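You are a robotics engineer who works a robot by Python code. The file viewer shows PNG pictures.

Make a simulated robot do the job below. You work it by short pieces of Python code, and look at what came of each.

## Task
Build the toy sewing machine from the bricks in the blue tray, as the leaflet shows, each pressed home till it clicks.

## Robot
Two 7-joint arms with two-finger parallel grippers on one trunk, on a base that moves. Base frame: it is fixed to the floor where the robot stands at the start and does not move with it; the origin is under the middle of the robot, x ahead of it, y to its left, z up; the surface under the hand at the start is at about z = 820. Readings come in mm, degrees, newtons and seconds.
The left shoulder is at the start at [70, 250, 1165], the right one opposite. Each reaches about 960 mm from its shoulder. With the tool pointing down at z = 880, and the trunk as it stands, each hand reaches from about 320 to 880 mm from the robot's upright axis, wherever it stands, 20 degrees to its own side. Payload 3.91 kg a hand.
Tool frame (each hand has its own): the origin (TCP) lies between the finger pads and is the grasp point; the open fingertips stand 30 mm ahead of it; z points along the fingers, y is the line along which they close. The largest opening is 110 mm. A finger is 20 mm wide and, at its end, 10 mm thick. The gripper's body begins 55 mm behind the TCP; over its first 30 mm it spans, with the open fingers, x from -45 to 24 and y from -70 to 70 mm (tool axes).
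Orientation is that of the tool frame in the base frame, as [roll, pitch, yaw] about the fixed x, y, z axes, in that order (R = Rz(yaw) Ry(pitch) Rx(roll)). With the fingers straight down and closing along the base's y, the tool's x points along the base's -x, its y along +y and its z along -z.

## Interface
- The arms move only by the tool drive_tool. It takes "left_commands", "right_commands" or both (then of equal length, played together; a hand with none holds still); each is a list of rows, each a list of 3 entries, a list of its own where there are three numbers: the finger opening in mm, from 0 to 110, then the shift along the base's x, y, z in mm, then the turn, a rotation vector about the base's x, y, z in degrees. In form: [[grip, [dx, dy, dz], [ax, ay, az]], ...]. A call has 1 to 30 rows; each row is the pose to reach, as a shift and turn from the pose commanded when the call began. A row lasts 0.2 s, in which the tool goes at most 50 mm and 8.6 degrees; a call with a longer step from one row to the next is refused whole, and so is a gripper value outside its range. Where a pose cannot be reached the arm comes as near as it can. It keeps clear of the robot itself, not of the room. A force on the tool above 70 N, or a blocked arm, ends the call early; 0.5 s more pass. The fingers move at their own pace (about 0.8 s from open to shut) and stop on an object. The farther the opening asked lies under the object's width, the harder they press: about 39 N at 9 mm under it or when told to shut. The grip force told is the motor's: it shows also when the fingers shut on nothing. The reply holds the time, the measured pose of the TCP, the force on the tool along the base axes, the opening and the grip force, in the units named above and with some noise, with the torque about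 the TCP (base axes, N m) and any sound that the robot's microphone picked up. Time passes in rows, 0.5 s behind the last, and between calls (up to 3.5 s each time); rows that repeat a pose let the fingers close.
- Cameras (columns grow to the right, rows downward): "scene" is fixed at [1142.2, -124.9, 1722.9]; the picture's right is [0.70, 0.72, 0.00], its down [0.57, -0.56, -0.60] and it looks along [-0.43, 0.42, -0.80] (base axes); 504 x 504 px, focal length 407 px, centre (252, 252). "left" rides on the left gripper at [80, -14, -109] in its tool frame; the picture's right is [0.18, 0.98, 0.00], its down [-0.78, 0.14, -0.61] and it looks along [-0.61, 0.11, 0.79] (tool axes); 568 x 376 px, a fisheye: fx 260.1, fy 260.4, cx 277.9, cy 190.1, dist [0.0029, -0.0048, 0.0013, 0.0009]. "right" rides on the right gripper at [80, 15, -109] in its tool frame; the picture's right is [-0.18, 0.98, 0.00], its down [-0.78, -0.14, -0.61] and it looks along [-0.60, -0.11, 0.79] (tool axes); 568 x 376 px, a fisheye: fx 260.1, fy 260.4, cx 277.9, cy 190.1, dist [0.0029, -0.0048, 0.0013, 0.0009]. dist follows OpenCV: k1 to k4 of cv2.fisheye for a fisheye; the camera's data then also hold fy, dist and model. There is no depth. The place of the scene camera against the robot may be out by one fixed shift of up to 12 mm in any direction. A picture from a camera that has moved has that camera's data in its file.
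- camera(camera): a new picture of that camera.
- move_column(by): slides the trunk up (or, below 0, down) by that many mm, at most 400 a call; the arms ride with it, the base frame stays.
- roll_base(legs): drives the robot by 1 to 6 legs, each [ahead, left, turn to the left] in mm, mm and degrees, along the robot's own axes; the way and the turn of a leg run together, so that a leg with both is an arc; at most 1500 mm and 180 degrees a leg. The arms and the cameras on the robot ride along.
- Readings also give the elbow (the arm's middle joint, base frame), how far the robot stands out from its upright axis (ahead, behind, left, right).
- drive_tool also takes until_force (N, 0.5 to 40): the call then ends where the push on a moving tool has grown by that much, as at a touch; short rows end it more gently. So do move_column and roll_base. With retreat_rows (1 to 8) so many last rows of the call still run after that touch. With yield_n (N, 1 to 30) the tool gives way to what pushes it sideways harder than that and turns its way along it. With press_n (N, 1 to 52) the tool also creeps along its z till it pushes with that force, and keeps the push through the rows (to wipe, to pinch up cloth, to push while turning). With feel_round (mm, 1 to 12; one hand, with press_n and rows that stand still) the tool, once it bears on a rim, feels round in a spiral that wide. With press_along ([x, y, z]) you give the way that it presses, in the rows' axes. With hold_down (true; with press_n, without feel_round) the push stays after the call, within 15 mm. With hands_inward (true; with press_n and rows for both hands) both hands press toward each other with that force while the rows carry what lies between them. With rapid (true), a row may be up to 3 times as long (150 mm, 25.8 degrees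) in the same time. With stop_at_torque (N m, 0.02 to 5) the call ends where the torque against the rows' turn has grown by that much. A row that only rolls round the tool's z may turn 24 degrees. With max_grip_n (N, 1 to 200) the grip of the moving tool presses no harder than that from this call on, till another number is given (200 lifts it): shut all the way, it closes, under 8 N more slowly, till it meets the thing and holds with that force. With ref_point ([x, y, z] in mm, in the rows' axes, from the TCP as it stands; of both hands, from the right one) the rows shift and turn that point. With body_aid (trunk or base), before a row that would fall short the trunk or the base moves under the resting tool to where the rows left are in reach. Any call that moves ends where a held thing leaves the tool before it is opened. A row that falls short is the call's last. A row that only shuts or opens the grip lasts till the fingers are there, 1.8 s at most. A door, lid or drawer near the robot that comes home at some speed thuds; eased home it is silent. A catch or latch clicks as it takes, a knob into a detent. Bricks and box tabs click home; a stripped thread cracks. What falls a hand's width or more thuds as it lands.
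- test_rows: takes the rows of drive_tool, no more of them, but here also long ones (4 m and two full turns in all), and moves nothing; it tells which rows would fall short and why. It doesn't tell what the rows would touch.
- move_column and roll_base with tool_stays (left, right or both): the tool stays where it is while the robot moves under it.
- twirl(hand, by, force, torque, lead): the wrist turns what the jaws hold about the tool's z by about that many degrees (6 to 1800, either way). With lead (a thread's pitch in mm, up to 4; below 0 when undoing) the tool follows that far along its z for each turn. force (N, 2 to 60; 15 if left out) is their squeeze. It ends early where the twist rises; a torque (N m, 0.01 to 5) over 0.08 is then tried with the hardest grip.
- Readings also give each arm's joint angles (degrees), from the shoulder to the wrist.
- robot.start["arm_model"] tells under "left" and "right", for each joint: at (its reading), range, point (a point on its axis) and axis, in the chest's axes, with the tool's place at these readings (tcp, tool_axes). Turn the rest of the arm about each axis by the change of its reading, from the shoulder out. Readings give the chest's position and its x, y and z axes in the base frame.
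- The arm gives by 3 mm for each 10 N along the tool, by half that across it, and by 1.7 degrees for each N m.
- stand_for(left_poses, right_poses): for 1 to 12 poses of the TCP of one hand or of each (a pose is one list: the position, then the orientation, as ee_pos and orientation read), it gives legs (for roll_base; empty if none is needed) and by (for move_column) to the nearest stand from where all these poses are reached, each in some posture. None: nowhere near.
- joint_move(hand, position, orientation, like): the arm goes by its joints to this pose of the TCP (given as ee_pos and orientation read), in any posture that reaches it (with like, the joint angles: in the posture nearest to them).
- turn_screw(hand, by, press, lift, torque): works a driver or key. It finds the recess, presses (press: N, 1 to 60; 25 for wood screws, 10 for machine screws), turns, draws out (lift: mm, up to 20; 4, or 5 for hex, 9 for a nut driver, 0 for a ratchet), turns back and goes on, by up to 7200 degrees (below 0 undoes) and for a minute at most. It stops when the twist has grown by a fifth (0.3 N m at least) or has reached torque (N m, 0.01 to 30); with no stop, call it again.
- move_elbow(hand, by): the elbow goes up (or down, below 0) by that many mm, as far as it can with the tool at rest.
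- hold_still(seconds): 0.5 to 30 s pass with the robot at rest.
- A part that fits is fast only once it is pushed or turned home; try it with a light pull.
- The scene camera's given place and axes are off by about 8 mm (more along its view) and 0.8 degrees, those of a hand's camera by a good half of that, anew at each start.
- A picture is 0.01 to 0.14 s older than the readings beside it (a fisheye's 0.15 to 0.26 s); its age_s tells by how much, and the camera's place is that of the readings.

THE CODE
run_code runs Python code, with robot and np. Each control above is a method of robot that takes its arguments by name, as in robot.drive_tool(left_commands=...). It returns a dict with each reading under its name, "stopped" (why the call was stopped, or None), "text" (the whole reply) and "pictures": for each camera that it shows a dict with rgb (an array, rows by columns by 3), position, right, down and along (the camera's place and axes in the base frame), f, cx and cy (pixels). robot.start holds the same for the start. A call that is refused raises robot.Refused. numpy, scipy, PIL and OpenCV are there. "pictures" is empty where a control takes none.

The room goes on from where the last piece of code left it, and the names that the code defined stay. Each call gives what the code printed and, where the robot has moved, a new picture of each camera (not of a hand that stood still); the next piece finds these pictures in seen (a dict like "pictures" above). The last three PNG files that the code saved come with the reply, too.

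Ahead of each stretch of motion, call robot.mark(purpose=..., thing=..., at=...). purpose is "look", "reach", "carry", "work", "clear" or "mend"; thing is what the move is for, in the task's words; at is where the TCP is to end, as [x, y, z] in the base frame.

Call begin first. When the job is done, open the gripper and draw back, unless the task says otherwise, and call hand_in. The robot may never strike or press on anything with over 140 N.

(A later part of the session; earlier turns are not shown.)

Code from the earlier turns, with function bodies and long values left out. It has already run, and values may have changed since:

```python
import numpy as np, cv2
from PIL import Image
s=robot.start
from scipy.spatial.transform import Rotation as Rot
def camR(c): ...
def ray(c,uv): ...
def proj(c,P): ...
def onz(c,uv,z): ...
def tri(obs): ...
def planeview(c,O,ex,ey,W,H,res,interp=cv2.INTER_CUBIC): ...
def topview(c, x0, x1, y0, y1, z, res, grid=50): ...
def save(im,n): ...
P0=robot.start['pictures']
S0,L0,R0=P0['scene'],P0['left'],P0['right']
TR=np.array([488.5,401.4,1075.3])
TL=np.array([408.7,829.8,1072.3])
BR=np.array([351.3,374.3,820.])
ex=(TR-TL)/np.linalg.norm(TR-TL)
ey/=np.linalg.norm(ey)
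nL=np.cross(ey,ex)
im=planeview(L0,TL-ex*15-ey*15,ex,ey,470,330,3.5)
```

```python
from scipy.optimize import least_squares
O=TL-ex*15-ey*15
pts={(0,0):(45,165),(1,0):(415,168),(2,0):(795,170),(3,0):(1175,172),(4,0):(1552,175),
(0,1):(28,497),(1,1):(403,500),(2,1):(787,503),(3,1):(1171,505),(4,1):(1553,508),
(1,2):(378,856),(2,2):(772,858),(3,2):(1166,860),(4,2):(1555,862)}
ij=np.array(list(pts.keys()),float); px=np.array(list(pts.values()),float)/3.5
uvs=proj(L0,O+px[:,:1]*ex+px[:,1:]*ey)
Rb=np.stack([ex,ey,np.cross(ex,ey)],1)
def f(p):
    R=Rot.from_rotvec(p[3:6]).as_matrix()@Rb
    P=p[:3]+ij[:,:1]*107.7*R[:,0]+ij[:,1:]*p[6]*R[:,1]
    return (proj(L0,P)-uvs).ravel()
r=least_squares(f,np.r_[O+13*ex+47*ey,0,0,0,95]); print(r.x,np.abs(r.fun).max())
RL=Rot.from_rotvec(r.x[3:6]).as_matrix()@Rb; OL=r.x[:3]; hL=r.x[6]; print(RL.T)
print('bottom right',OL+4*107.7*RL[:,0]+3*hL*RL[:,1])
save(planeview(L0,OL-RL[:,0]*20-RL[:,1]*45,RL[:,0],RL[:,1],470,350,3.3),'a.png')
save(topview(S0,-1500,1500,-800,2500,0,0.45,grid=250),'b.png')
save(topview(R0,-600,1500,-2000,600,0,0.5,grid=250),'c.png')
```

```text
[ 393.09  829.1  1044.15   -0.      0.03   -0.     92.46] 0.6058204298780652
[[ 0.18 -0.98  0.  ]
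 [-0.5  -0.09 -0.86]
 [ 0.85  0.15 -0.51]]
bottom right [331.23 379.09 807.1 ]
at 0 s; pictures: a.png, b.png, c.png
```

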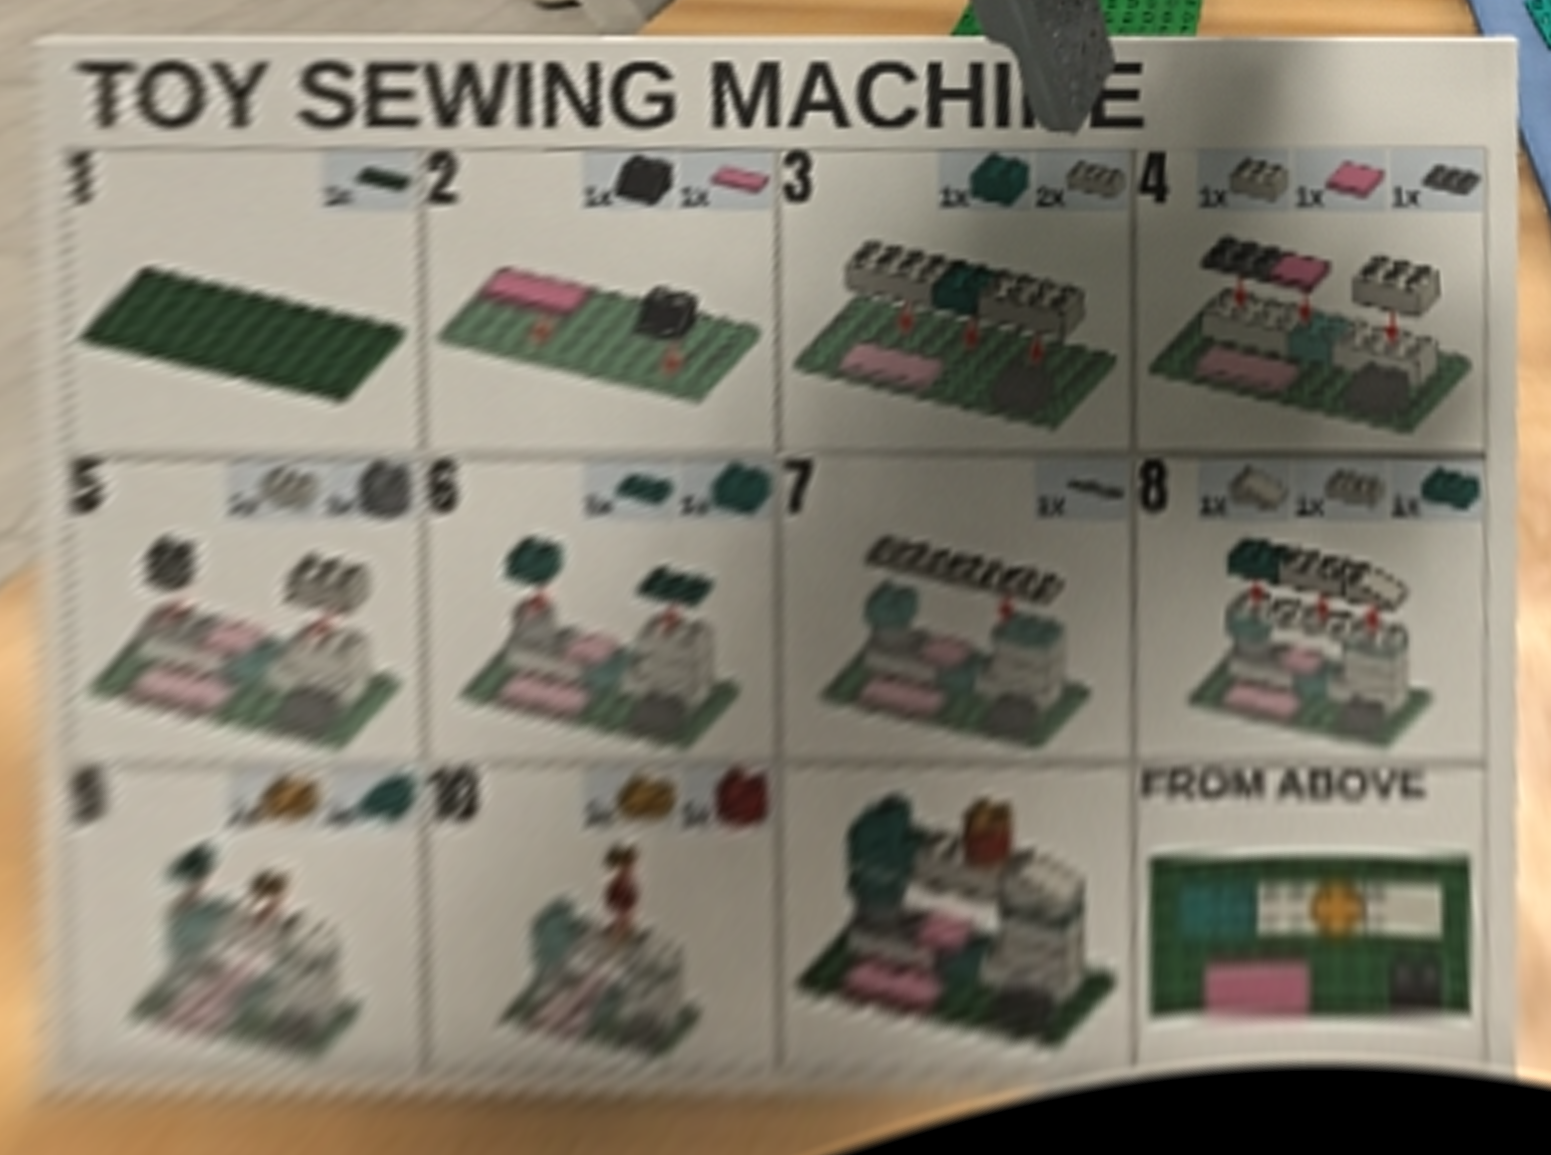

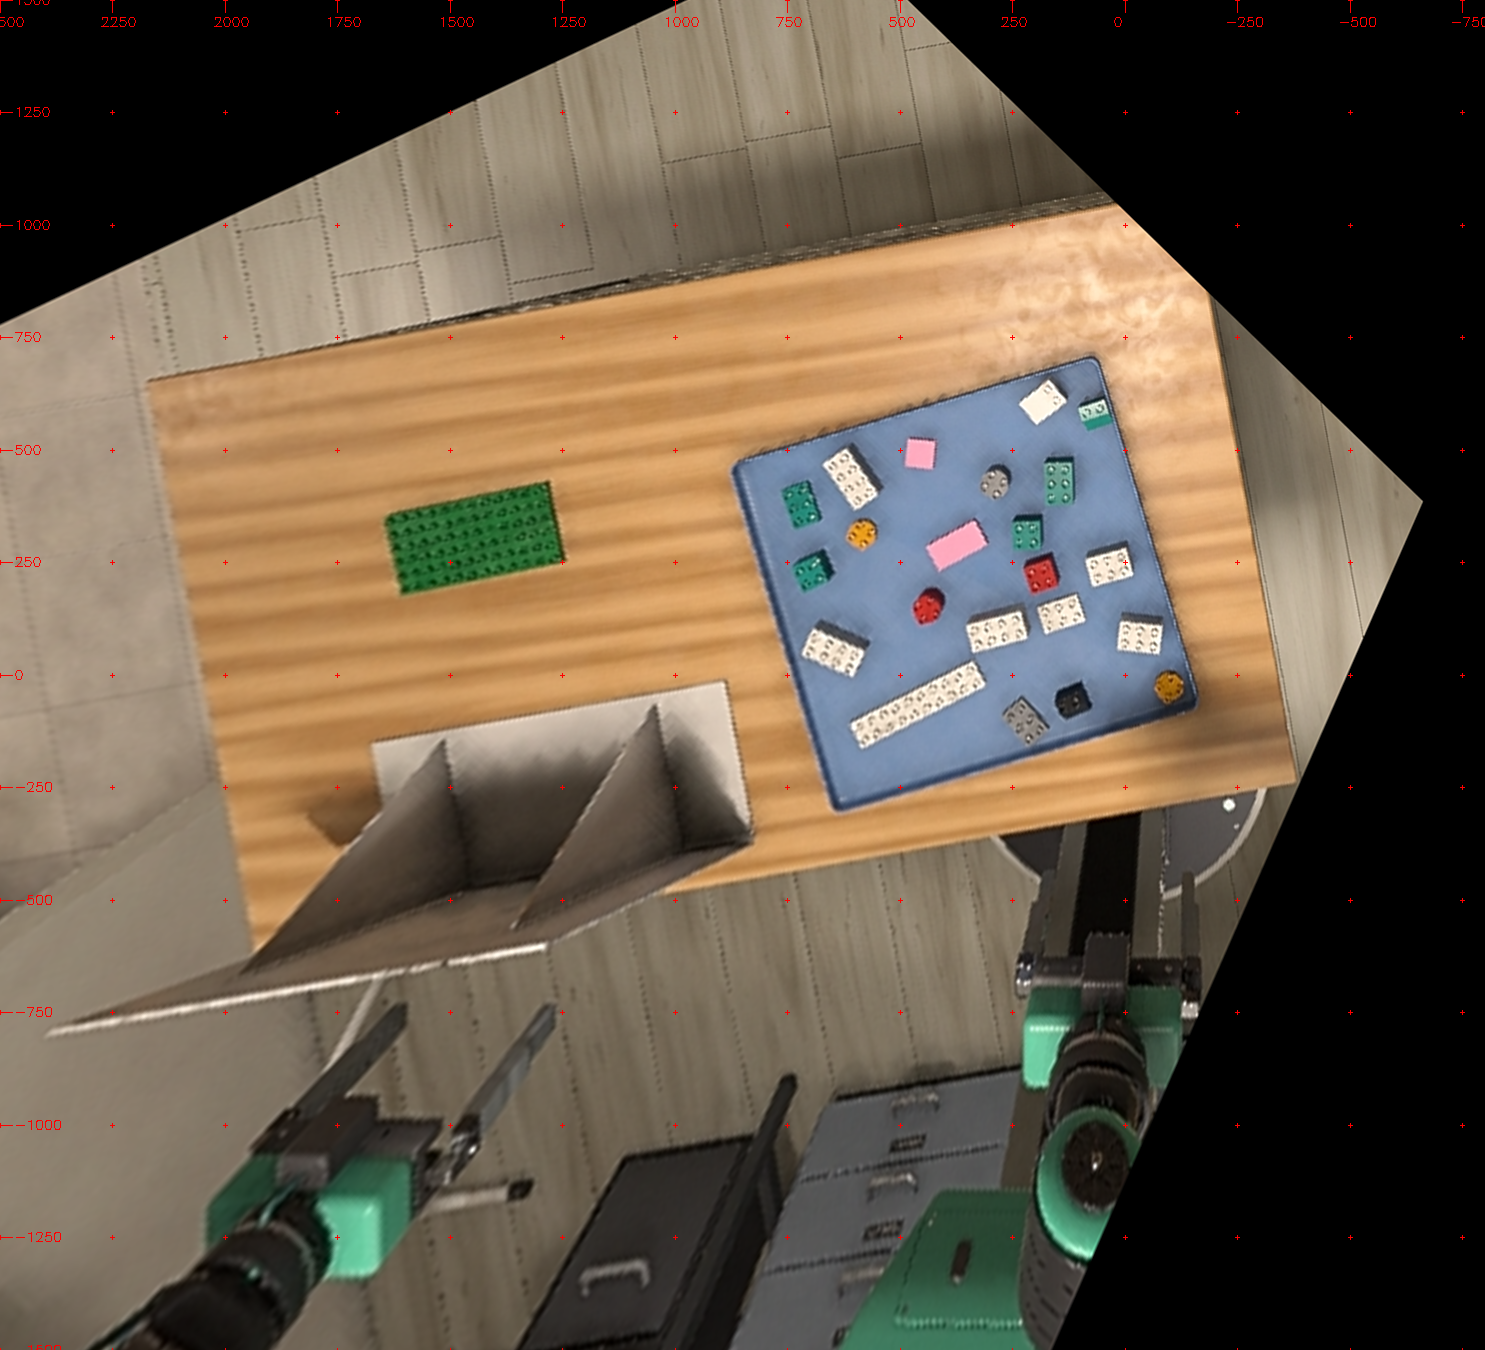

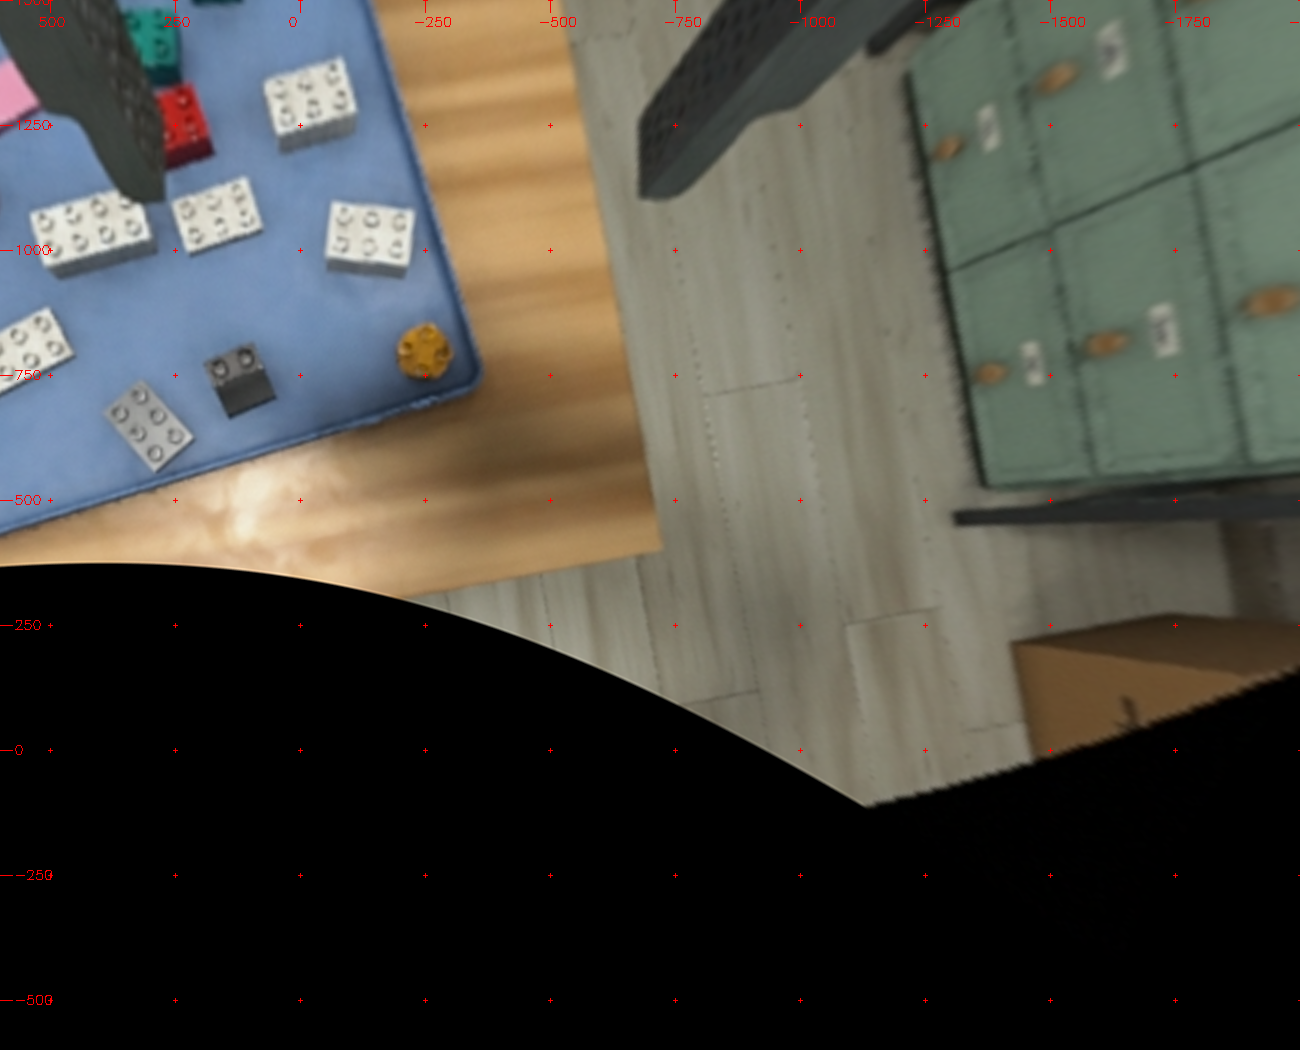

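```python
from scipy.spatial.transform import Slerp
from scipy.interpolate import PchipInterpolator, CubicSpline
sc=0.945
OL2=L0['position']+sc*(OL-L0['position']); cw,ch=107.7*sc,hL*sc
eX,eY,eN=RL[:,0],RL[:,1],-RL[:,2]
def eul(o): return Rot.from_euler('xyz',o,degrees=True)
last=robot.start
def pose(h,r=None):
    r=r or last
    return np.array(r[h+'_ee_pos'],float),eul(r[h+'_orientation'])
def bez(ctrl,t):
    c=[np.array(p,float)[None,:]*np.ones((len(t),1)) for p in ctrl]
    while len(c)>1: c=[a*(1-t[:,None])+b*t[:,None] for a,b in zip(c[:-1],c[1:])]
    return c[0]
def ease(n,a=0.3):
    # trapezoid speed profile, n rows
    t=np.linspace(0,1,400); v=np.clip(np.minimum(t,1-t)/a,0.12,1); s_=np.cumsum(v); s_=(s_-s_[0])/(s_[-1]-s_[0])
    return np.interp(np.arange(1,n+1)/n,t,s_)
def rows_along(ctrl,R0_,rv,g0,g1,vmax=46,wmax=8.0,rspan=(0,1),gspan=(0,0.5),nmin=2):
    # ctrl: Bezier control points (absolute), rv: total rotation vector in degrees (base axes)
    t=np.linspace(0,1,600); C=bez(ctrl,t); L=np.r_[0,np.cumsum(np.linalg.norm(np.diff(C,axis=0),axis=1))]; u=L/max(L[-1],1e-9) if L[-1]>1e-6 else t
    rv=np.array(rv,float)
    for n in range(nmin,61):
        e=ease(n); P=np.stack([np.interp(e,u,C[:,k]) for k in range(3)],1)-C[0]
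        fr=np.clip((e-rspan[0])/(rspan[1]-rspan[0]),0,1); A=fr[:,None]*rv
        if np.linalg.norm(np.diff(np.r_[[[0,0,0]],P],axis=0),axis=1).max()<=vmax and np.linalg.norm(np.diff(np.r_[[[0,0,0]],A],axis=0),axis=1).max()<=wmax: break
    G=g0+(g1-g0)*np.clip((e-gspan[0])/(gspan[1]-gspan[0]),0,1)
    return [[float(g),[float(x) for x in p],[float(x) for x in a]] for g,p,a in zip(G,P,A)]
T=OL2+2*cw*eX+1.95*ch*eY
cam=T+200*eN
Rv=Rot.from_euler('z',10.4,degrees=True)*Rot.from_euler('y',-39,degrees=True)*eul([180,0,180])
pv=cam-Rv.apply([80,-14,-109]); print(cam,pv,Rv.as_euler('xyz',degrees=True))
p0,Q0=pose('left')
rowsV=rows_along([p0,(p0+pv)/2+70*eN,pv],Q0,(Rv*Q0.inv()).as_rotvec(degrees=True),110,110)
corn=np.array([[x,y,z] for x in(-10,10) for y in(-70,70) for z in(30,)]+[[x,y,-55] for x in(-45,24) for y in(-70,70)])
for r_ in rowsV:
    W=p0+r_[1]+(Rot.from_rotvec(r_[2],degrees=True)*Q0).apply(corn)
    print(np.round(p0+r_[1]),'clear %.0f'%((W-OL2)@eN).min())
print(robot.test_rows(left_commands=rowsV)['text'])
```

```text
[ 172.62  560.45 1010.94] [298.71 597.83 976.58] [ 180.    39.  -169.6]
[ 426.  453. 1123.] clear 25
[ 407.  464. 1116.] clear 36
[ 377.  483. 1102.] clear 51
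[ 349.  505. 1082.] clear 61
[ 327.  530. 1057.] clear 64
[ 311.  555. 1029.] clear 60
[ 302.  579. 1001.] clear 50
[299. 593. 983.] clear 42
[299. 598. 977.] clear 38
every row is in reach
at 0 s; pictures: scene
```

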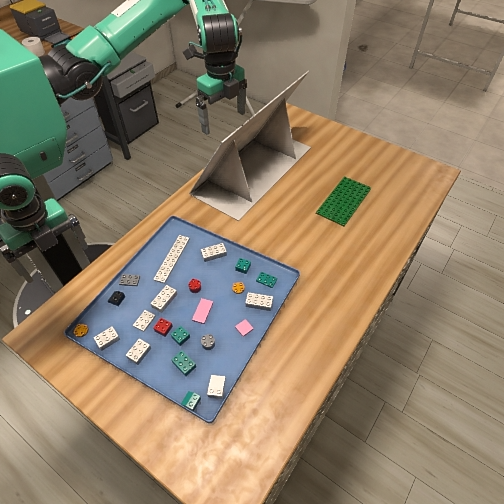

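```python
robot.mark(purpose='look',thing='leaflet',at=[float(x) for x in pv])
last=robot.drive_tool(left_commands=rowsV); print(last['text'])
def avgpic(name,n=4):
    cs=[robot.camera(camera=name)['pictures'][name] for _ in range(n)]
    c=dict(cs[-1]); c['rgb']=np.mean([x['rgb'].astype(float) for x in cs],0).round().astype(np.uint8)
    for k in('position','right','down','along'): c[k]=np.mean([x[k] for x in cs],0)
    c['all']=cs
    return c
L1=avgpic('left')
print([x['position'] for x in L1['all']])
save(planeview(L1,OL2-eX*15-eY*10,eX,eY,440,285,3.6),'a.png')
```

```text
t: 3.4
left_ee_pos: [295.3, 595.6, 977.0]
left_orientation: [179.8, 38.5, -169.8]
left_contact_force: [0.3, -0.8, 0.5]
left_wrist_torque: [-0.01, 0.0, 0.05]
left_width: 110.1
left_gripper_force: 0.1
left_joint angles: [-37.3, 35.5, 68.9, 133.4, 66.4, -88.2, -0.6]
left_elbow: [-114.9, 498.3, 912.2]
right_ee_pos: [496.1, -67.3, 1074.3]
right_orientation: [-179.9, -0.1, 180.0]
right_contact_force: [-0.5, -0.2, -0.1]
right_wrist_torque: [-0.02, 0.01, 0.03]
right_width: 110.1
right_gripper_force: 0.0
right_joint angles: [102.9, 29.7, -89.6, 110.6, -77.2, 92.4, -98.7]
right_elbow: [421.1, -428.6, 1247.8]
left joints allow a turn about the tool's z of: [180.0, -190.0]
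trunk travel left (down, up): [-600.0, 340.0]
robot x, y, heading: [0.7, -1.6, -0.1]
stands out: [541.0, 290.0, 666.0, 494.0]
chest position: [3.1, 1.2, 1166.0]
chest axes: [[1.0, 0.0, -0.0022], [0.0, 1.0, -0.0011], [0.0022, 0.0011, 1.0]]
[array([ 168.2,  558.7, 1011.8]), array([ 168.2,  558.7, 1011.8]), array([ 168.2,  558.7, 1011.8]), array([ 168.2,  558.7, 1011.8])]
at 3 s; pictures: scene, left, a.png
```

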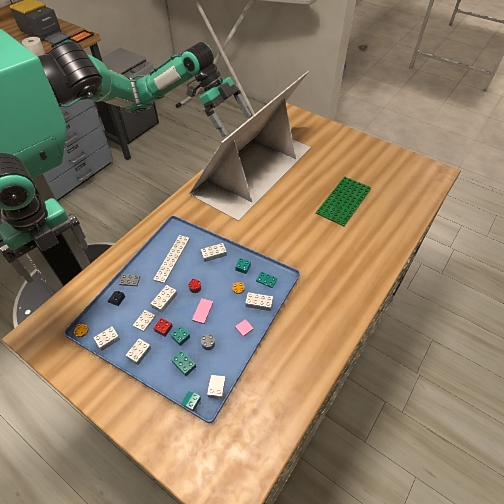

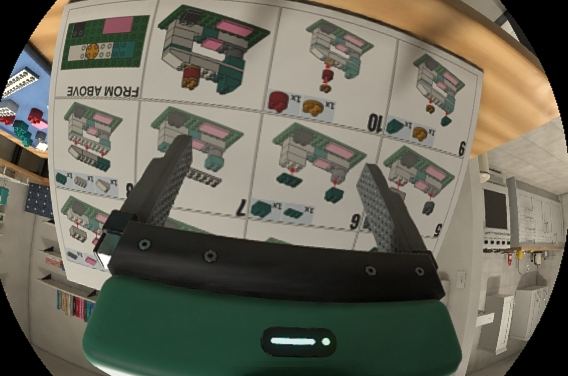

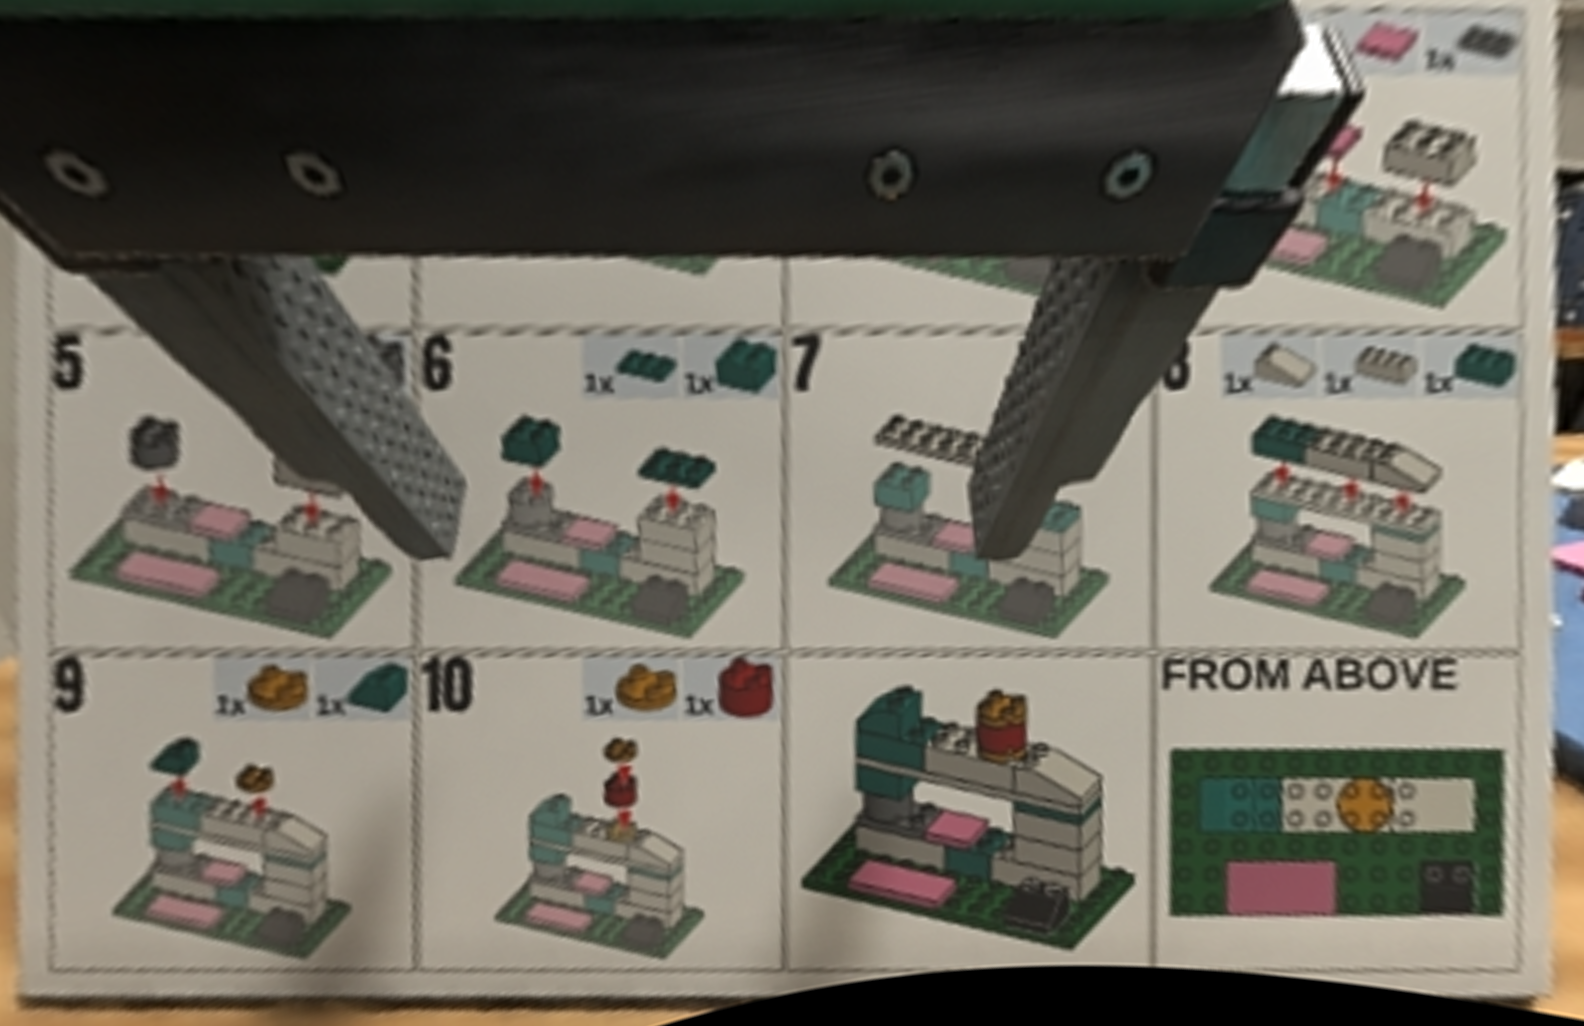

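```python
def cell(c,x0,y0,w,h,res): return planeview(c,OL2-eX*15-eY*10+eX*x0+eY*y0,eX,eY,w,h,res,cv2.INTER_LANCZOS4)
save(cell(L1,218,182,208,88,8),'a.png')
save(cell(L1,12,92,208,88,8),'b.png')
save(np.hstack([cell(L1,322,92,104,88,8),cell(L1,14,182,104,88,8)]),'c.png')
print(np.abs(L1['all'][0]['rgb'].astype(int)-L1['all'][1]['rgb']).mean())
```

```text
2.823977999200879
at 3 s; pictures: a.png, b.png, c.png
```

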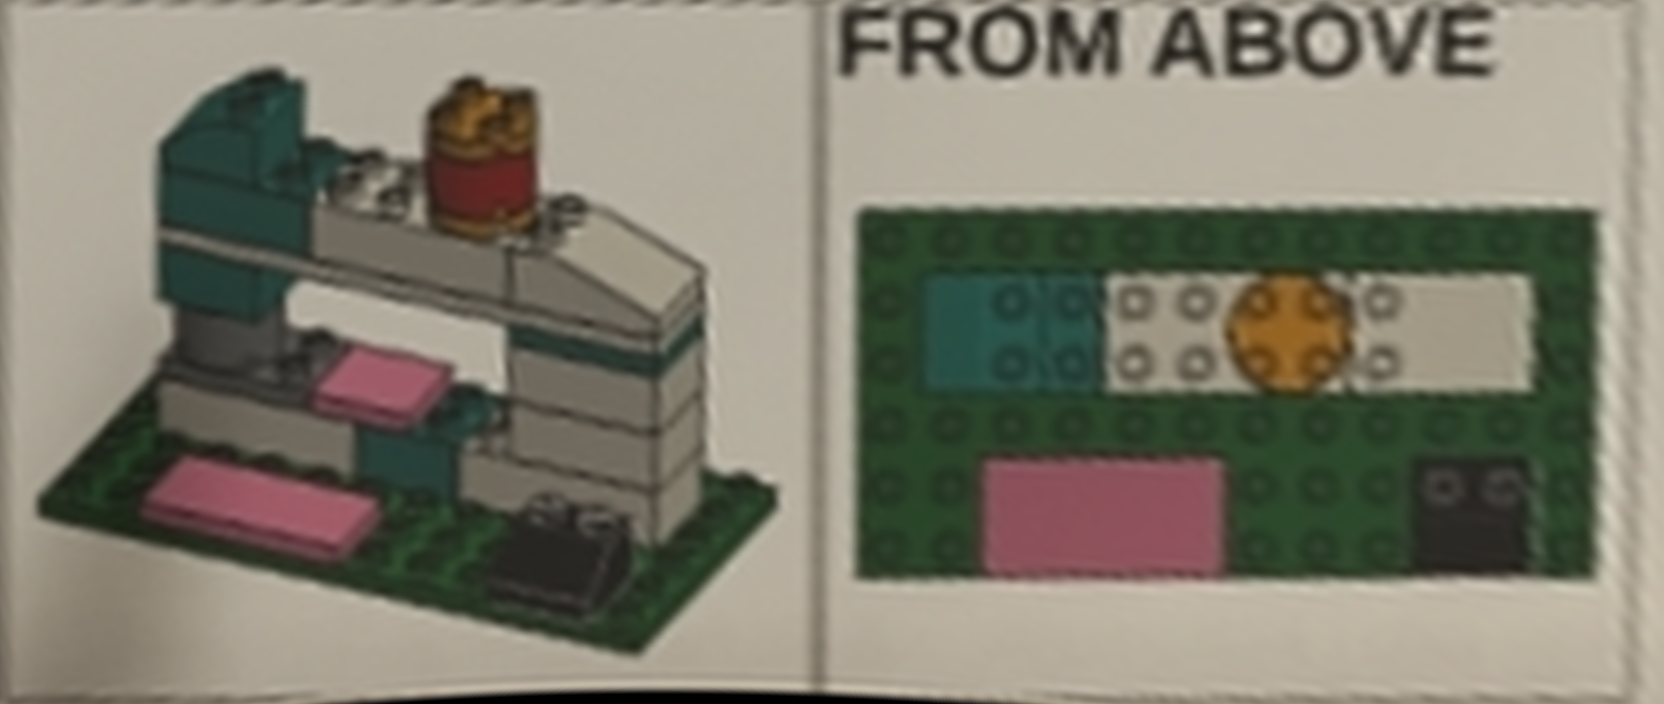

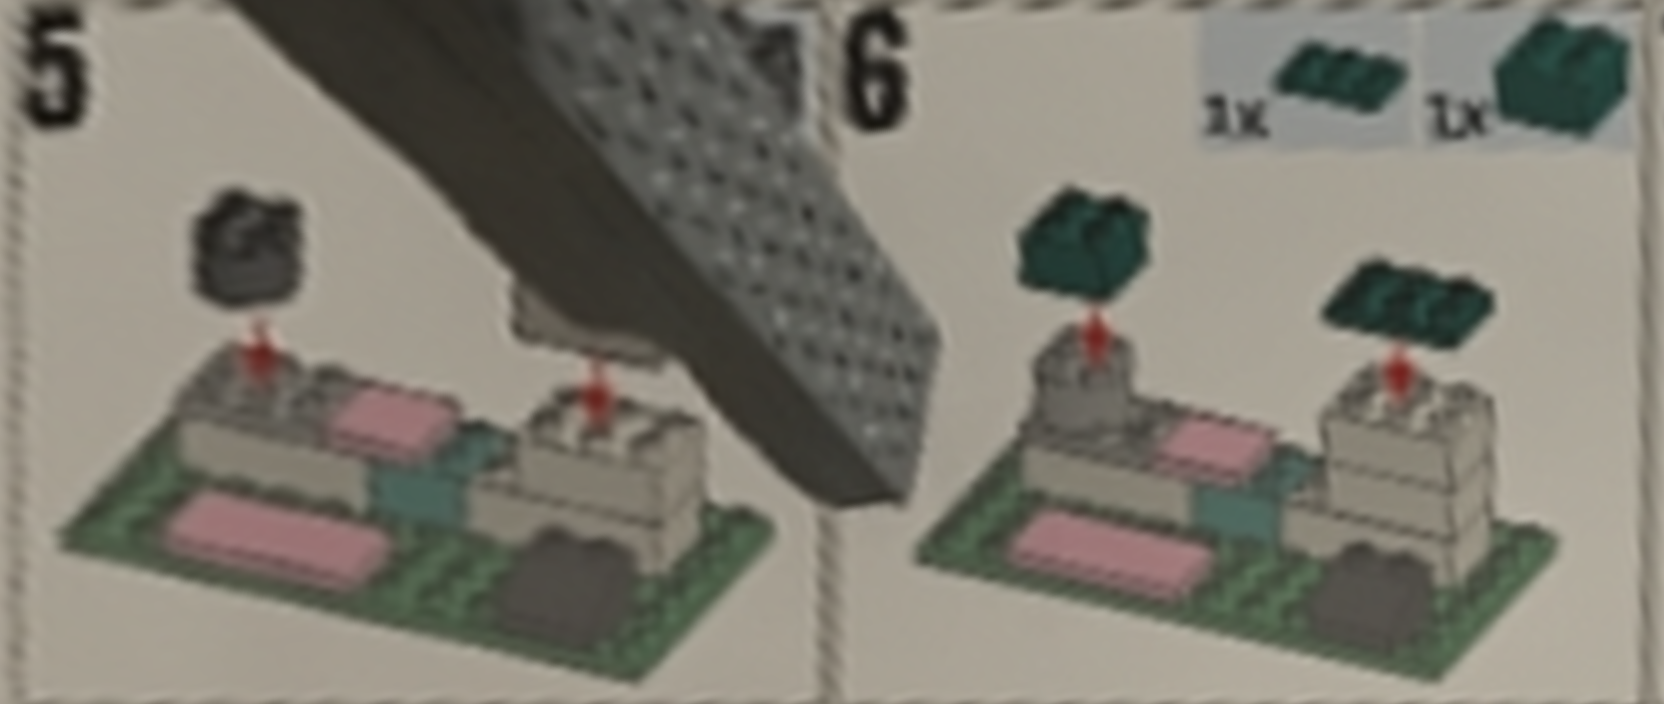

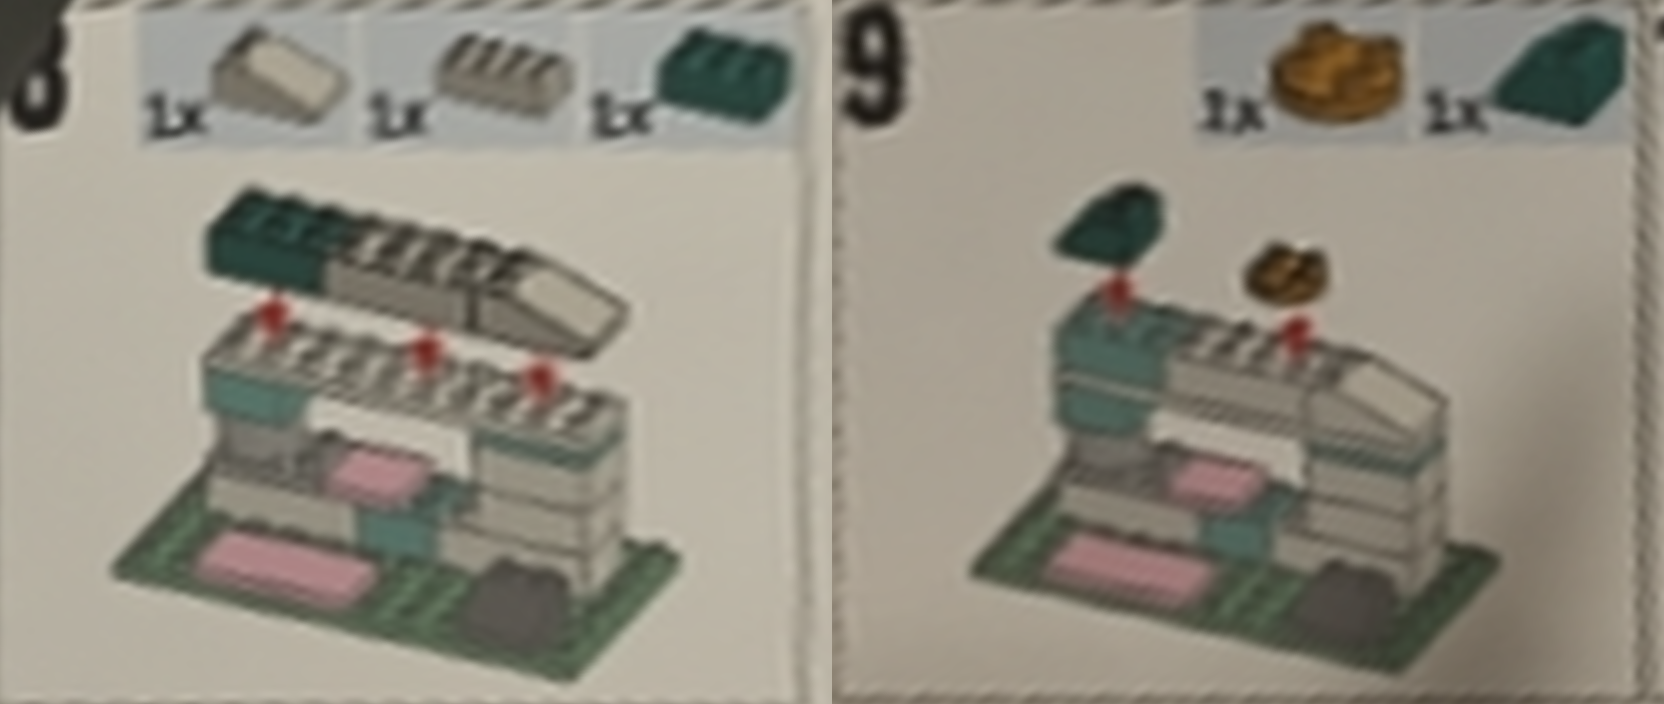

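```python
AM=robot.start['arm_model']
def fk(h,q):
    m=AM[h]; R=np.eye(3); t=np.zeros(3); pts=[]
    for i in range(7):
        a=np.array(m['axis'][i]); a=a/np.linalg.norm(a); p=np.array(m['point'][i])
        pts.append(R@p+t)
        Ri=Rot.from_rotvec(a*np.radians(q[i]-m['at'][i])).as_matrix()
        t=R@(p-Ri@p)+t; R=R@Ri
    return R@np.array(m['tcp'])+t, R@np.array(m['tool_axes']).T, np.array(pts)
for h in('left','right'):
    p,R,pts_=fk(h,last[h+'_joint angles']); print(h,p+last['chest position'],last[h+'_ee_pos'],pts_[3]+last['chest position'],last[h+'_elbow'])
def ik(h,p,R,q0,w=0.02):
    rg=np.array(AM[h]['range'])
    def f(q):
        a,b,_=fk(h,q)
        return np.r_[a-p,Rot.from_matrix(b@R.T).as_rotvec()*300,w*(q-q0)]
    r=least_squares(f,np.clip(q0,rg[:,0]+1,rg[:,1]-1),bounds=(rg[:,0],rg[:,1]))
    return r.x,np.linalg.norm(r.fun[:6])
def down(yaw): return Rot.from_euler('z',yaw,degrees=True)*eul([180,0,180])   # yaw 0: camera on the -x side, looking ahead
TA=10.7; U=np.array([np.cos(np.radians(TA)),np.sin(np.radians(TA))]); V=np.array([-U[1],U[0]])
tg={'black':(518,0,860),'gold':(535,-110,855),'tslope':(850,-27,860),'wslope':(865,35,860),'mid':(700,250,860),'near':(730,625,860),'far':(700,770,900),'farlow':(706,750,860)}
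for hd,ub,vs in[(40,45,215),(50,45,215),(56,45,215),(65,45,215)]:
    Rz=Rot.from_euler('z',hd,degrees=True).as_matrix()
    sh=Rz@np.array([70,-250,0]); b=U*ub+V*(vs-sh[:2]@V); print('heading',hd,'base',b,'shoulder',b+sh[:2])
    for zc in(1200,):
        ch_=np.r_[b+Rz[:2,0]*4,zc]
        q=np.array(last['right_joint angles'])
        for k,P in tg.items():
            yaw=100 if k in('near','far','farlow','mid') else 15
            q_,e=ik('right',Rz.T@(np.array(P)-ch_),Rz.T@down(yaw).as_matrix(),np.array(last['right_joint angles'])*[1,1,1,.6,1,1,0])
            pts_=fk('right',q_)[2]@Rz.T+ch_
            print('  ',k,np.round(q_),'err %.1f'%e,'elbow',np.round(pts_[3]),'d %.0f'%np.linalg.norm(pts_[5]-pts_[1]))
```

```text
left [293.55 594.57 980.12] [295.3, 595.6, 977.0] [-114.89  497.66  911.8 ] [-114.9, 498.3, 912.2]
right [ 494.    -68.8  1077.65] [496.1, -67.3, 1074.3] [ 417.48 -431.09 1247.01] [421.1, -428.6, 1247.8]
heading 40 base [-29.82 400.18] shoulder [184.5  253.67]
   black [  76.  126. -110.  116.  -97.   59. -165.] err 0.0 elbow [ 237. -142. 1245.] d 444
   gold [  62.  124. -108.  105.  -90.   47. -172.] err 35.2 elbow [ 260. -130. 1291.] d 501
   tslope [  26.   87.  -47.   63.  -90.   67. -172.] err 69.0 elbow [ 463.  -35. 1175.] d 679
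   wslope [  54.   82.  -73.   60.  -90.   70. -172.] err 49.9 elbow [ 486.   -9. 1163.] d 687
   mid [  84.   85. -106.   98.  -94.   68.  134.] err 0.0 elbow [ 482.  -16. 1189.] d 536
   near [  83.   35. -101.   63.  -88.   74.  148.] err 0.0 elbow [ 580.  303. 1154.] d 676
   far [  85.   14. -101.   40.  -84.   78.  146.] err 0.0 elbow [ 534.  447. 1162.] d 738
   farlow [  82.   16. -101.   41.  -85.   75.  145.] err 0.0 elbow [ 539.  433. 1142.] d 735
heading 50 base [-23.39 366.15] shoulder [213.12 259.07]
   black [  -2.  125.  -90.  119. -164.   -7.  -71.] err 0.0 elbow [ 479.   48. 1415.] d 426
   gold [   7.  121. -104.  103. -164.  -19.  -77.] err 0.0 elbow [ 466.   10. 1389.] d 512
   tslope [  99.  102. -120.   67.  -90.   67. -172.] err 60.2 elbow [ 474.  -46. 1179.] d 664
   wslope [ 118.   98. -136.   65.  -90.   70. -172.] err 39.7 elbow [ 498.  -22. 1166.] d 672
   mid [  86.   98. -110.  104.  -95.   67.  137.] err 0.0 elbow [ 498.  -24. 1195.] d 508
   near [  83.   48. -102.   71.  -89.   72.  154.] err 0.0 elbow [ 612.  292. 1161.] d 650
   far [  86.   27. -102.   50.  -84.   77.  153.] err 0.0 elbow [ 575.  431. 1171.] d 714
   farlow [  83.   29. -102.   51.  -85.   74.  152.] err 0.0 elbow [ 579.  417. 1151.] d 711
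heading 56 base [-19.11 343.52] shoulder [227.29 261.75]
   black [   8.  126. -103.  120. -162.   -5.  -74.] err 0.0 elbow [ 485.   43. 1417.] d 418
   gold [  19.  123. -118.  104. -164.  -18.  -79.] err 0.0 elbow [ 472.    7. 1391.] d 506
   tslope [  94.  110. -116.   69.  -90.   67. -172.] err 56.3 elbow [ 479.  -51. 1181.] d 657
   wslope [ 104.  106. -122.   67.  -90.   70. -172.] err 35.1 elbow [ 503.  -29. 1168.] d 664
   mid [  88.  105. -112.  106.  -97.   67.  138.] err 0.0 elbow [ 504.  -29. 1195.] d 495
   near [  83.   55. -102.   74.  -89.   72.  156.] err 0.0 elbow [ 627.  289. 1166.] d 638
   far [  86.   34. -103.   55.  -84.   76.  156.] err 0.0 elbow [ 593.  426. 1175.] d 702
   farlow [  83.   36. -103.   56.  -85.   73.  155.] err 0.0 elbow [ 597.  412. 1156.] d 700
heading 65 base [-12.23 307.11] shoulder [243.93 264.9 ]
   black [  23.  129. -120.  122. -159.   -4.  -79.] err 0.0 elbow [ 492.   37. 1418.] d 409
   gold [  31.  128. -134.  106. -161.  -17.  -84.] err 0.0 elbow [ 483.    6. 1393.] d 498
   tslope [  92.  121. -114.   72.  -90.   67. -172.] err 52.0 elbow [ 484.  -57. 1184.] d 647
   wslope [  97.  117. -116.   70.  -90.   70. -172.] err 30.1 elbow [ 509.  -35. 1170.] d 654
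   mid [ -35.  132.  -52.  109. -164.  -15. -116.] err 0.0 elbow [ 590.  276. 1403.] d 479
   near [ 111.   57. -147.   93.  -93.   50. -172.] err 84.0 elbow [ 637.  320. 1266.] d 559
   far [  99.   47. -123.   79.  -90.   63. -172.] err 90.4 elbow [ 620.  403. 1233.] d 618
   farlow [  98.   47. -129.   80.  -90.   56. -172.] err 88.1 elbow [ 620.  402. 1229.] d 616
at 3 s; pictures: none, as the robot has not moved
```

```python
def jac(h,q):
    p,R,pts_=fk(h,q); J=np.zeros((6,7))
    for i in range(7):
        d=np.array(q,float); d[i]+=0.01; p2,R2,_=fk(h,d)
        J[:3,i]=(p2-p)/np.radians(0.01)/1000; J[3:,i]=Rot.from_matrix(R2@R.T).as_rotvec()/np.radians(0.01)
    return J
def simrows(h,q,rows,Rz=np.eye(3),sub=4):
    q=np.array(q,float); p0,R0_,_=fk(h,q); out=[]; prev=np.zeros(6)
    for r_ in rows:
        cur=np.r_[r_[1],r_[2]]
        for k in range(1,sub+1):
            x=prev+(cur-prev)*k/sub
            pt=p0+Rz.T@x[:3]; Rt=Rot.from_rotvec(Rz.T@x[3:],degrees=True).as_matrix()@R0_
            for _ in range(2):
                p,R,_p=fk(h,q); e=np.r_[(pt-p)/1000,Rot.from_matrix(Rt@R.T).as_rotvec()]
                q=q+np.degrees(np.linalg.pinv(jac(h,q))@e)
        prev=cur; out.append(q.copy())
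    return np.array(out)
qs=simrows('left',robot.start['left_joint angles'],rowsV); print(qs[-1],last['left_joint angles'],fk('left',qs[-1])[2][3]+[3,1,1166])
r=robot.stand_for(right_poses=[[518,0,860,180,0,180],[535,-110,855,180,0,100],[850,-27,860,180,0,100],[865,35,860,180,0,100],[700,770,900,180,0,100],[730,625,860,180,0,100]])
print({k:v for k,v in r.items() if k!='pictures'})
r=robot.test_rows(right_commands=[[60,[20,60,-100],[0,0,10]]]); print({k:v for k,v in r.items() if k!='pictures'})
```

```text
[ -13.96   27.51   68.32  133.35   57.19 -108.22  -11.68] [-37.3, 35.5, 68.9, 133.4, 66.4, -88.2, -0.6] [ -6.02 451.33 829.1 ]
{'stopped': None, 'text': 'legs: [[0.0, 300.0, 0.0], [0.0, 0.0, 60.0]]\nby: -100.0', 'legs': [[0.0, 300.0, 0.0], [0.0, 0.0, 60.0]], 'by': -100.0}
{'stopped': None, 'text': 'every row is in reach', 'every row is in reach': ''}
at 3 s; pictures: scene
```

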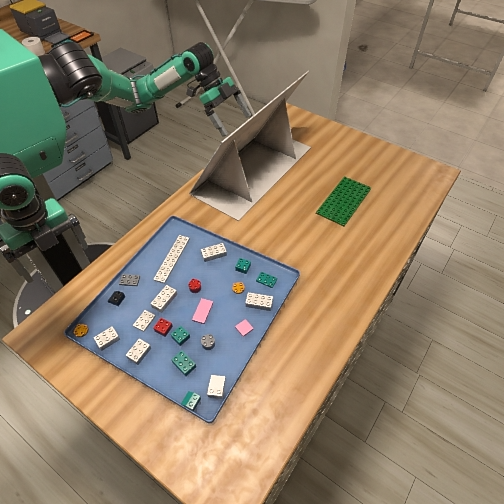

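```python
def track(h,q,frames):
    # frames: list of (chest position, heading, tool position, tool rotation matrix)
    q=np.array(q,float); out=[]
    for cp,hd,P,Rm in frames:
        Rz=Rot.from_euler('z',hd,degrees=True).as_matrix(); pt=Rz.T@(np.array(P)-cp); Rt=Rz.T@Rm
        for _ in range(3):
            p,R,_p=fk(h,q); e=np.r_[(pt-p)/1000,Rot.from_matrix(Rt@R.T).as_rotvec()]
            q=q+np.degrees(np.linalg.pinv(jac(h,q))@e)
        out.append((q.copy(),fk(h,q)[2]@Rz.T+cp))
    return out
LT=np.array([[484,402,1083.],[409,815,1083.]])
def segd(a,b,c,d):
    t=np.linspace(0,1,40)[:,None]; A=a+(b-a)*t; B=c+(d-c)*t
    return np.linalg.norm(A[:,None]-B[None],axis=2).min()
def leafgap(pts_): return min(segd(pts_[1],pts_[3],*LT),segd(pts_[3],pts_[5],*LT))
Pt=[496,-67,1074]; fr=[]
for t in np.linspace(0,1,6): fr.append((np.array([3,1,1166+90*t]),0,Pt,down(0).as_matrix()))
for t in np.linspace(0,1,15): fr.append((np.array([3-35*t,1+345*t,1256]),0,Pt,down(0).as_matrix()))
for t in np.linspace(0,1,15): fr.append((np.array([-32,346,1256]),55*t,Pt,down(0).as_matrix()))
cp=np.array([-32,346,1256])
way=[([496,-67,1074],0),([518,0,930],-160),([518,0,860],-160),([540,50,940],-160),([680,350,940],-165),([687,625,900],-169),([687,625,860],-169),([690,600,930],-169),([698,133,900],-65),([712,745,900],-79),([712,745,860],-79),([700,300,950],-79),([850,-27,860],-160)]
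idx=[5,20,35]
for (a,ya),(b,yb) in zip(way[:-1],way[1:]):
    for t in np.linspace(0,1,14)[1:]: fr.append((cp,55,np.array(a)*(1-t)+np.array(b)*t,down(ya*(1-t)+yb*t).as_matrix()))
    idx.append(len(fr)-1)
o=track('right',last['right_joint angles'],fr)
for i in idx: print(np.round(fr[i][2]),np.round(o[i][0]),'elbow',np.round(o[i][1][3]),'gap %.0f'%leafgap(o[i][1]))
```

```text
[ 496  -67 1074] [ 95.  29. -95. 112. -86.  86. -98.] elbow [ 426. -430. 1290.] gap 503
[ 496  -67 1074] [  97.   70.  -97.  107.  -88.   89. -143.] elbow [ 189. -274. 1272.] gap 503
[ 496  -67 1074] [  98.  159.  -86.  118.  -94.   99. -166.] elbow [ 136. -134. 1207.] gap 354
[518.   0. 930.] [ 123.  160. -106.  120. -119.  103.   -4.] elbow [ 164.  -83. 1048.] gap 354
[518.   0. 860.] [ 126.  162. -114.  115. -126.   95.   -7.] elbow [ 154.  -68. 1027.] gap 354
[540.  50. 940.] [ 127.  155. -109.  122. -120.  106.    4.] elbow [ 205.  -78. 1035.] gap 354
[680. 350. 940.] [ 172.  125. -161.  106. -122.  107.   43.] elbow [ 477.   56. 1031.] gap 193
[687. 625. 900.] [ 217.  145. -200.   78. -139.  106.   53.] elbow [ 518.  307. 1003.] gap 97
[687. 625. 860.] [ 215.  146. -200.   75. -141.  101.   52.] elbow [509. 305. 992.] gap 104
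[690. 600. 930.] [ 216.  142. -197.   83. -137.  110.   54.] elbow [ 525.  287. 1009.] gap 101
[698. 133. 900.] [ 127.  126. -128.  100. -112.   88.  -78.] elbow [ 390.  -72. 1112.] gap 343
[712. 745. 900.] [ 238.  154. -218.   48. -135.   95.  -39.] elbow [ 527.  424. 1075.] gap 16
[712. 745. 860.] [ 236.  156. -218.   44. -136.   90.  -40.] elbow [ 519.  429. 1065.] gap 6
[700. 300. 950.] [ 146.  110. -149.  105. -107.   90.  -42.] elbow [ 492.   -7. 1143.] gap 243
[850. -27. 860.] [ 156.  115. -141.   45. -115.   82.  -22.] elbow [ 485.    4. 1107.] gap 317
at 3 s; pictures: none, as the robot has not moved
```

```python
def swivel(pts_):
    S_,E_,W_=pts_[1],pts_[3],pts_[5]; a=(W_-S_)/np.linalg.norm(W_-S_); e=E_-S_; e=e-a*(e@a)
    rgt=np.cross(a,[0,0,1.]); rgt/=np.linalg.norm(rgt); up=np.cross(rgt,a)
    return np.degrees(np.arctan2(e@up,e@rgt))
def iks(cp,hd,P,yaw,sw,q0):
    Rz=Rot.from_euler('z',hd,degrees=True).as_matrix(); pt=Rz.T@(np.array(P)-cp); Rt=Rz.T@down(yaw).as_matrix()
    def f(q):
        a,b,c=fk('right',q); return np.r_[a-pt,Rot.from_matrix(b@Rt.T).as_rotvec()*300,3*(swivel(c)-sw)]
    r=least_squares(f,q0); return r.x,np.linalg.norm(r.fun),fk('right',r.x)[2]@Rz.T+cp
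for hd,vs,zc in[(40,230,1230),(48,225,1230)]:
    Rz=Rot.from_euler('z',hd,degrees=True).as_matrix(); sh=Rz@np.array([70,-250,0]); b=U*35+V*(vs-sh[:2]@V); cp=np.r_[b+Rz[:2,0]*3,zc]
    print('heading',hd,b)
    for P,yaw in[([518,0,860],-160),([535,-110,855],-80),([850,-27,860],-160),([700,133,860],-65),([712,745,860],-79),([709,760,950],-79)]:
        for sw in(0,25,50):
            q,e,pts_=iks(cp,hd,P,yaw,sw,np.array([70,70,-95,80,-100,60,-20.]))
            print(P,sw,np.round(q),'e %.1f'%e,'elbow',np.round(pts_[3]),'gap %.0f'%leafgap(pts_))
```

```text
heading 40 [-42.43 413.06]
[518, 0, 860] 0 [ 109.  134. -123.  111. -109.   78.    3.] e 0.0 elbow [ 178. -123. 1131.] gap 371
[518, 0, 860] 25 [  82.  124. -116.  111.  -98.   58.    8.] e 0.0 elbow [ 234. -130. 1250.] gap 371
[518, 0, 860] 50 [ 44. 117. -99. 111. -86.  37.   9.] e 0.0 elbow [ 315.  -91. 1346.] gap 371
[535, -110, 855] 0 [ 110.  134. -118.   94. -105.   77.  -95.] e 0.0 elbow [ 175. -123. 1131.] gap 371
[535, -110, 855] 25 [  85.  126. -118.   94.  -90.   59.  -92.] e 0.0 elbow [ 219. -133. 1237.] gap 371
[535, -110, 855] 50 [  55.  119. -110.   94.  -70.   40.  -97.] e 0.0 elbow [ 291. -106. 1324.] gap 371
[850, -27, 860] 0 [ 45.  71. -50.  26. -93.  77. -30.] e 0.0 elbow [ 499.   53. 1136.] gap 302
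[850, -27, 860] 25 [ 61.  73. -90.  26. -69.  71. -31.] e 0.0 elbow [ 507.   56. 1164.] gap 303
[850, -27, 860] 50 [  77.   71. -129.   26.  -43.   66.  -34.] e 0.0 elbow [ 519.   69. 1186.] gap 299
[700, 133, 860] 0 [ -32.   74.   20.   90. -104.   78.  -80.] e 0.0 elbow [ 392.  -56. 1134.] gap 343
[700, 133, 860] 25 [ 41.  93. -71.  90. -87.  59. -79.] e 0.0 elbow [ 431.  -40. 1237.] gap 343
[700, 133, 860] 50 [ 150.   72. -200.   90.  -67.   42.  -84.] e 0.0 elbow [ 475.   19. 1321.] gap 339
[712, 745, 860] 0 [ 76.  16. -91.  36. -95.  77. -40.] e 0.0 elbow [ 520.  440. 1136.] gap 62
[712, 745, 860] 25 [  83.   14. -116.   36.  -71.   69.  -41.] e 0.0 elbow [ 522.  454. 1178.] gap 100
[712, 745, 860] 50 [  89.    9. -141.   36.  -45.   62.  -46.] e 0.0 elbow [ 510.  479. 1211.] gap 129
[709, 760, 950] 0 [ 83.  17. -90.  41. -93.  83. -37.] e 0.0 elbow [ 530.  438. 1183.] gap 106
[709, 760, 950] 25 [  91.   15. -116.   41.  -69.   75.  -38.] e 0.0 elbow [ 527.  450. 1232.] gap 148
[709, 760, 950] 50 [  98.   10. -141.   41.  -44.   67.  -44.] e 0.0 elbow [ 510.  476. 1271.] gap 183
heading 48 [-36.43 381.32]
[518, 0, 860] 0 [ 106.  145. -119.  114. -111.   79.    3.] e 0.0 elbow [ 178. -123. 1130.] gap 351
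[518, 0, 860] 25 [  83.  135. -119.  114. -100.   58.    9.] e 0.0 elbow [ 236. -133. 1251.] gap 351
[518, 0, 860] 50 [  55.  126. -112.  114.  -90.   36.   12.] e 0.0 elbow [ 321.  -97. 1349.] gap 351
[535, -110, 855] 0 [ 107.  145. -115.   98. -106.   78.  -95.] e 0.0 elbow [ 175. -123. 1130.] gap 351
[535, -110, 855] 25 [  86.  137. -119.   98.  -91.   58.  -92.] e 0.0 elbow [ 221. -135. 1240.] gap 351
[535, -110, 855] 50 [  62.  128. -119.   98.  -73.   39.  -95.] e 0.0 elbow [ 297. -111. 1329.] gap 351
[850, -27, 860] 0 [ -7.  77.   3.  40. -95.  77. -23.] e 0.0 elbow [ 492.   10. 1136.] gap 313
[850, -27, 860] 25 [ 186.   96. -214.   40.  -71.   68.  -24.] e 0.0 elbow [ 506.   15. 1182.] gap 315
[850, -27, 860] 50 [  98.   84. -149.   40.  -46.   61.  -29.] e 0.0 elbow [ 527.   38. 1220.] gap 311
[700, 133, 860] 0 [ 125.  113. -137.   95. -105.   78.  -78.] e 0.0 elbow [ 399.  -67. 1133.] gap 344
[700, 133, 860] 25 [  76.  103. -108.   95.  -89.   59.  -76.] e 0.0 elbow [ 442.  -52. 1241.] gap 345
[700, 133, 860] 50 [  3. 107. -54.  95. -70.  40. -80.] e 0.0 elbow [ 489.    9. 1328.] gap 340
[712, 745, 860] 0 [ 75.  26. -89.  45. -96.  77. -34.] e 0.0 elbow [ 553.  422. 1136.] gap 69
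[712, 745, 860] 25 [  85.   24. -116.   45.  -72.   67.  -35.] e 0.0 elbow [ 555.  439. 1189.] gap 113
[712, 745, 860] 50 [  92.   19. -142.   45.  -47.   59.  -41.] e 0.0 elbow [ 540.  472. 1231.] gap 148
[709, 760, 950] 0 [ 82.  27. -90.  49. -93.  83. -31.] e 0.0 elbow [ 562.  423. 1183.] gap 109
[709, 760, 950] 25 [  93.   25. -117.   49.  -70.   73.  -33.] e 0.0 elbow [ 558.  437. 1242.] gap 156
[709, 760, 950] 50 [ 101.   19. -143.   49.  -45.   64.  -39.] e 0.0 elbow [ 537.  468. 1290.] gap 194
at 3 s; pictures: none, as the robot has not moved
```

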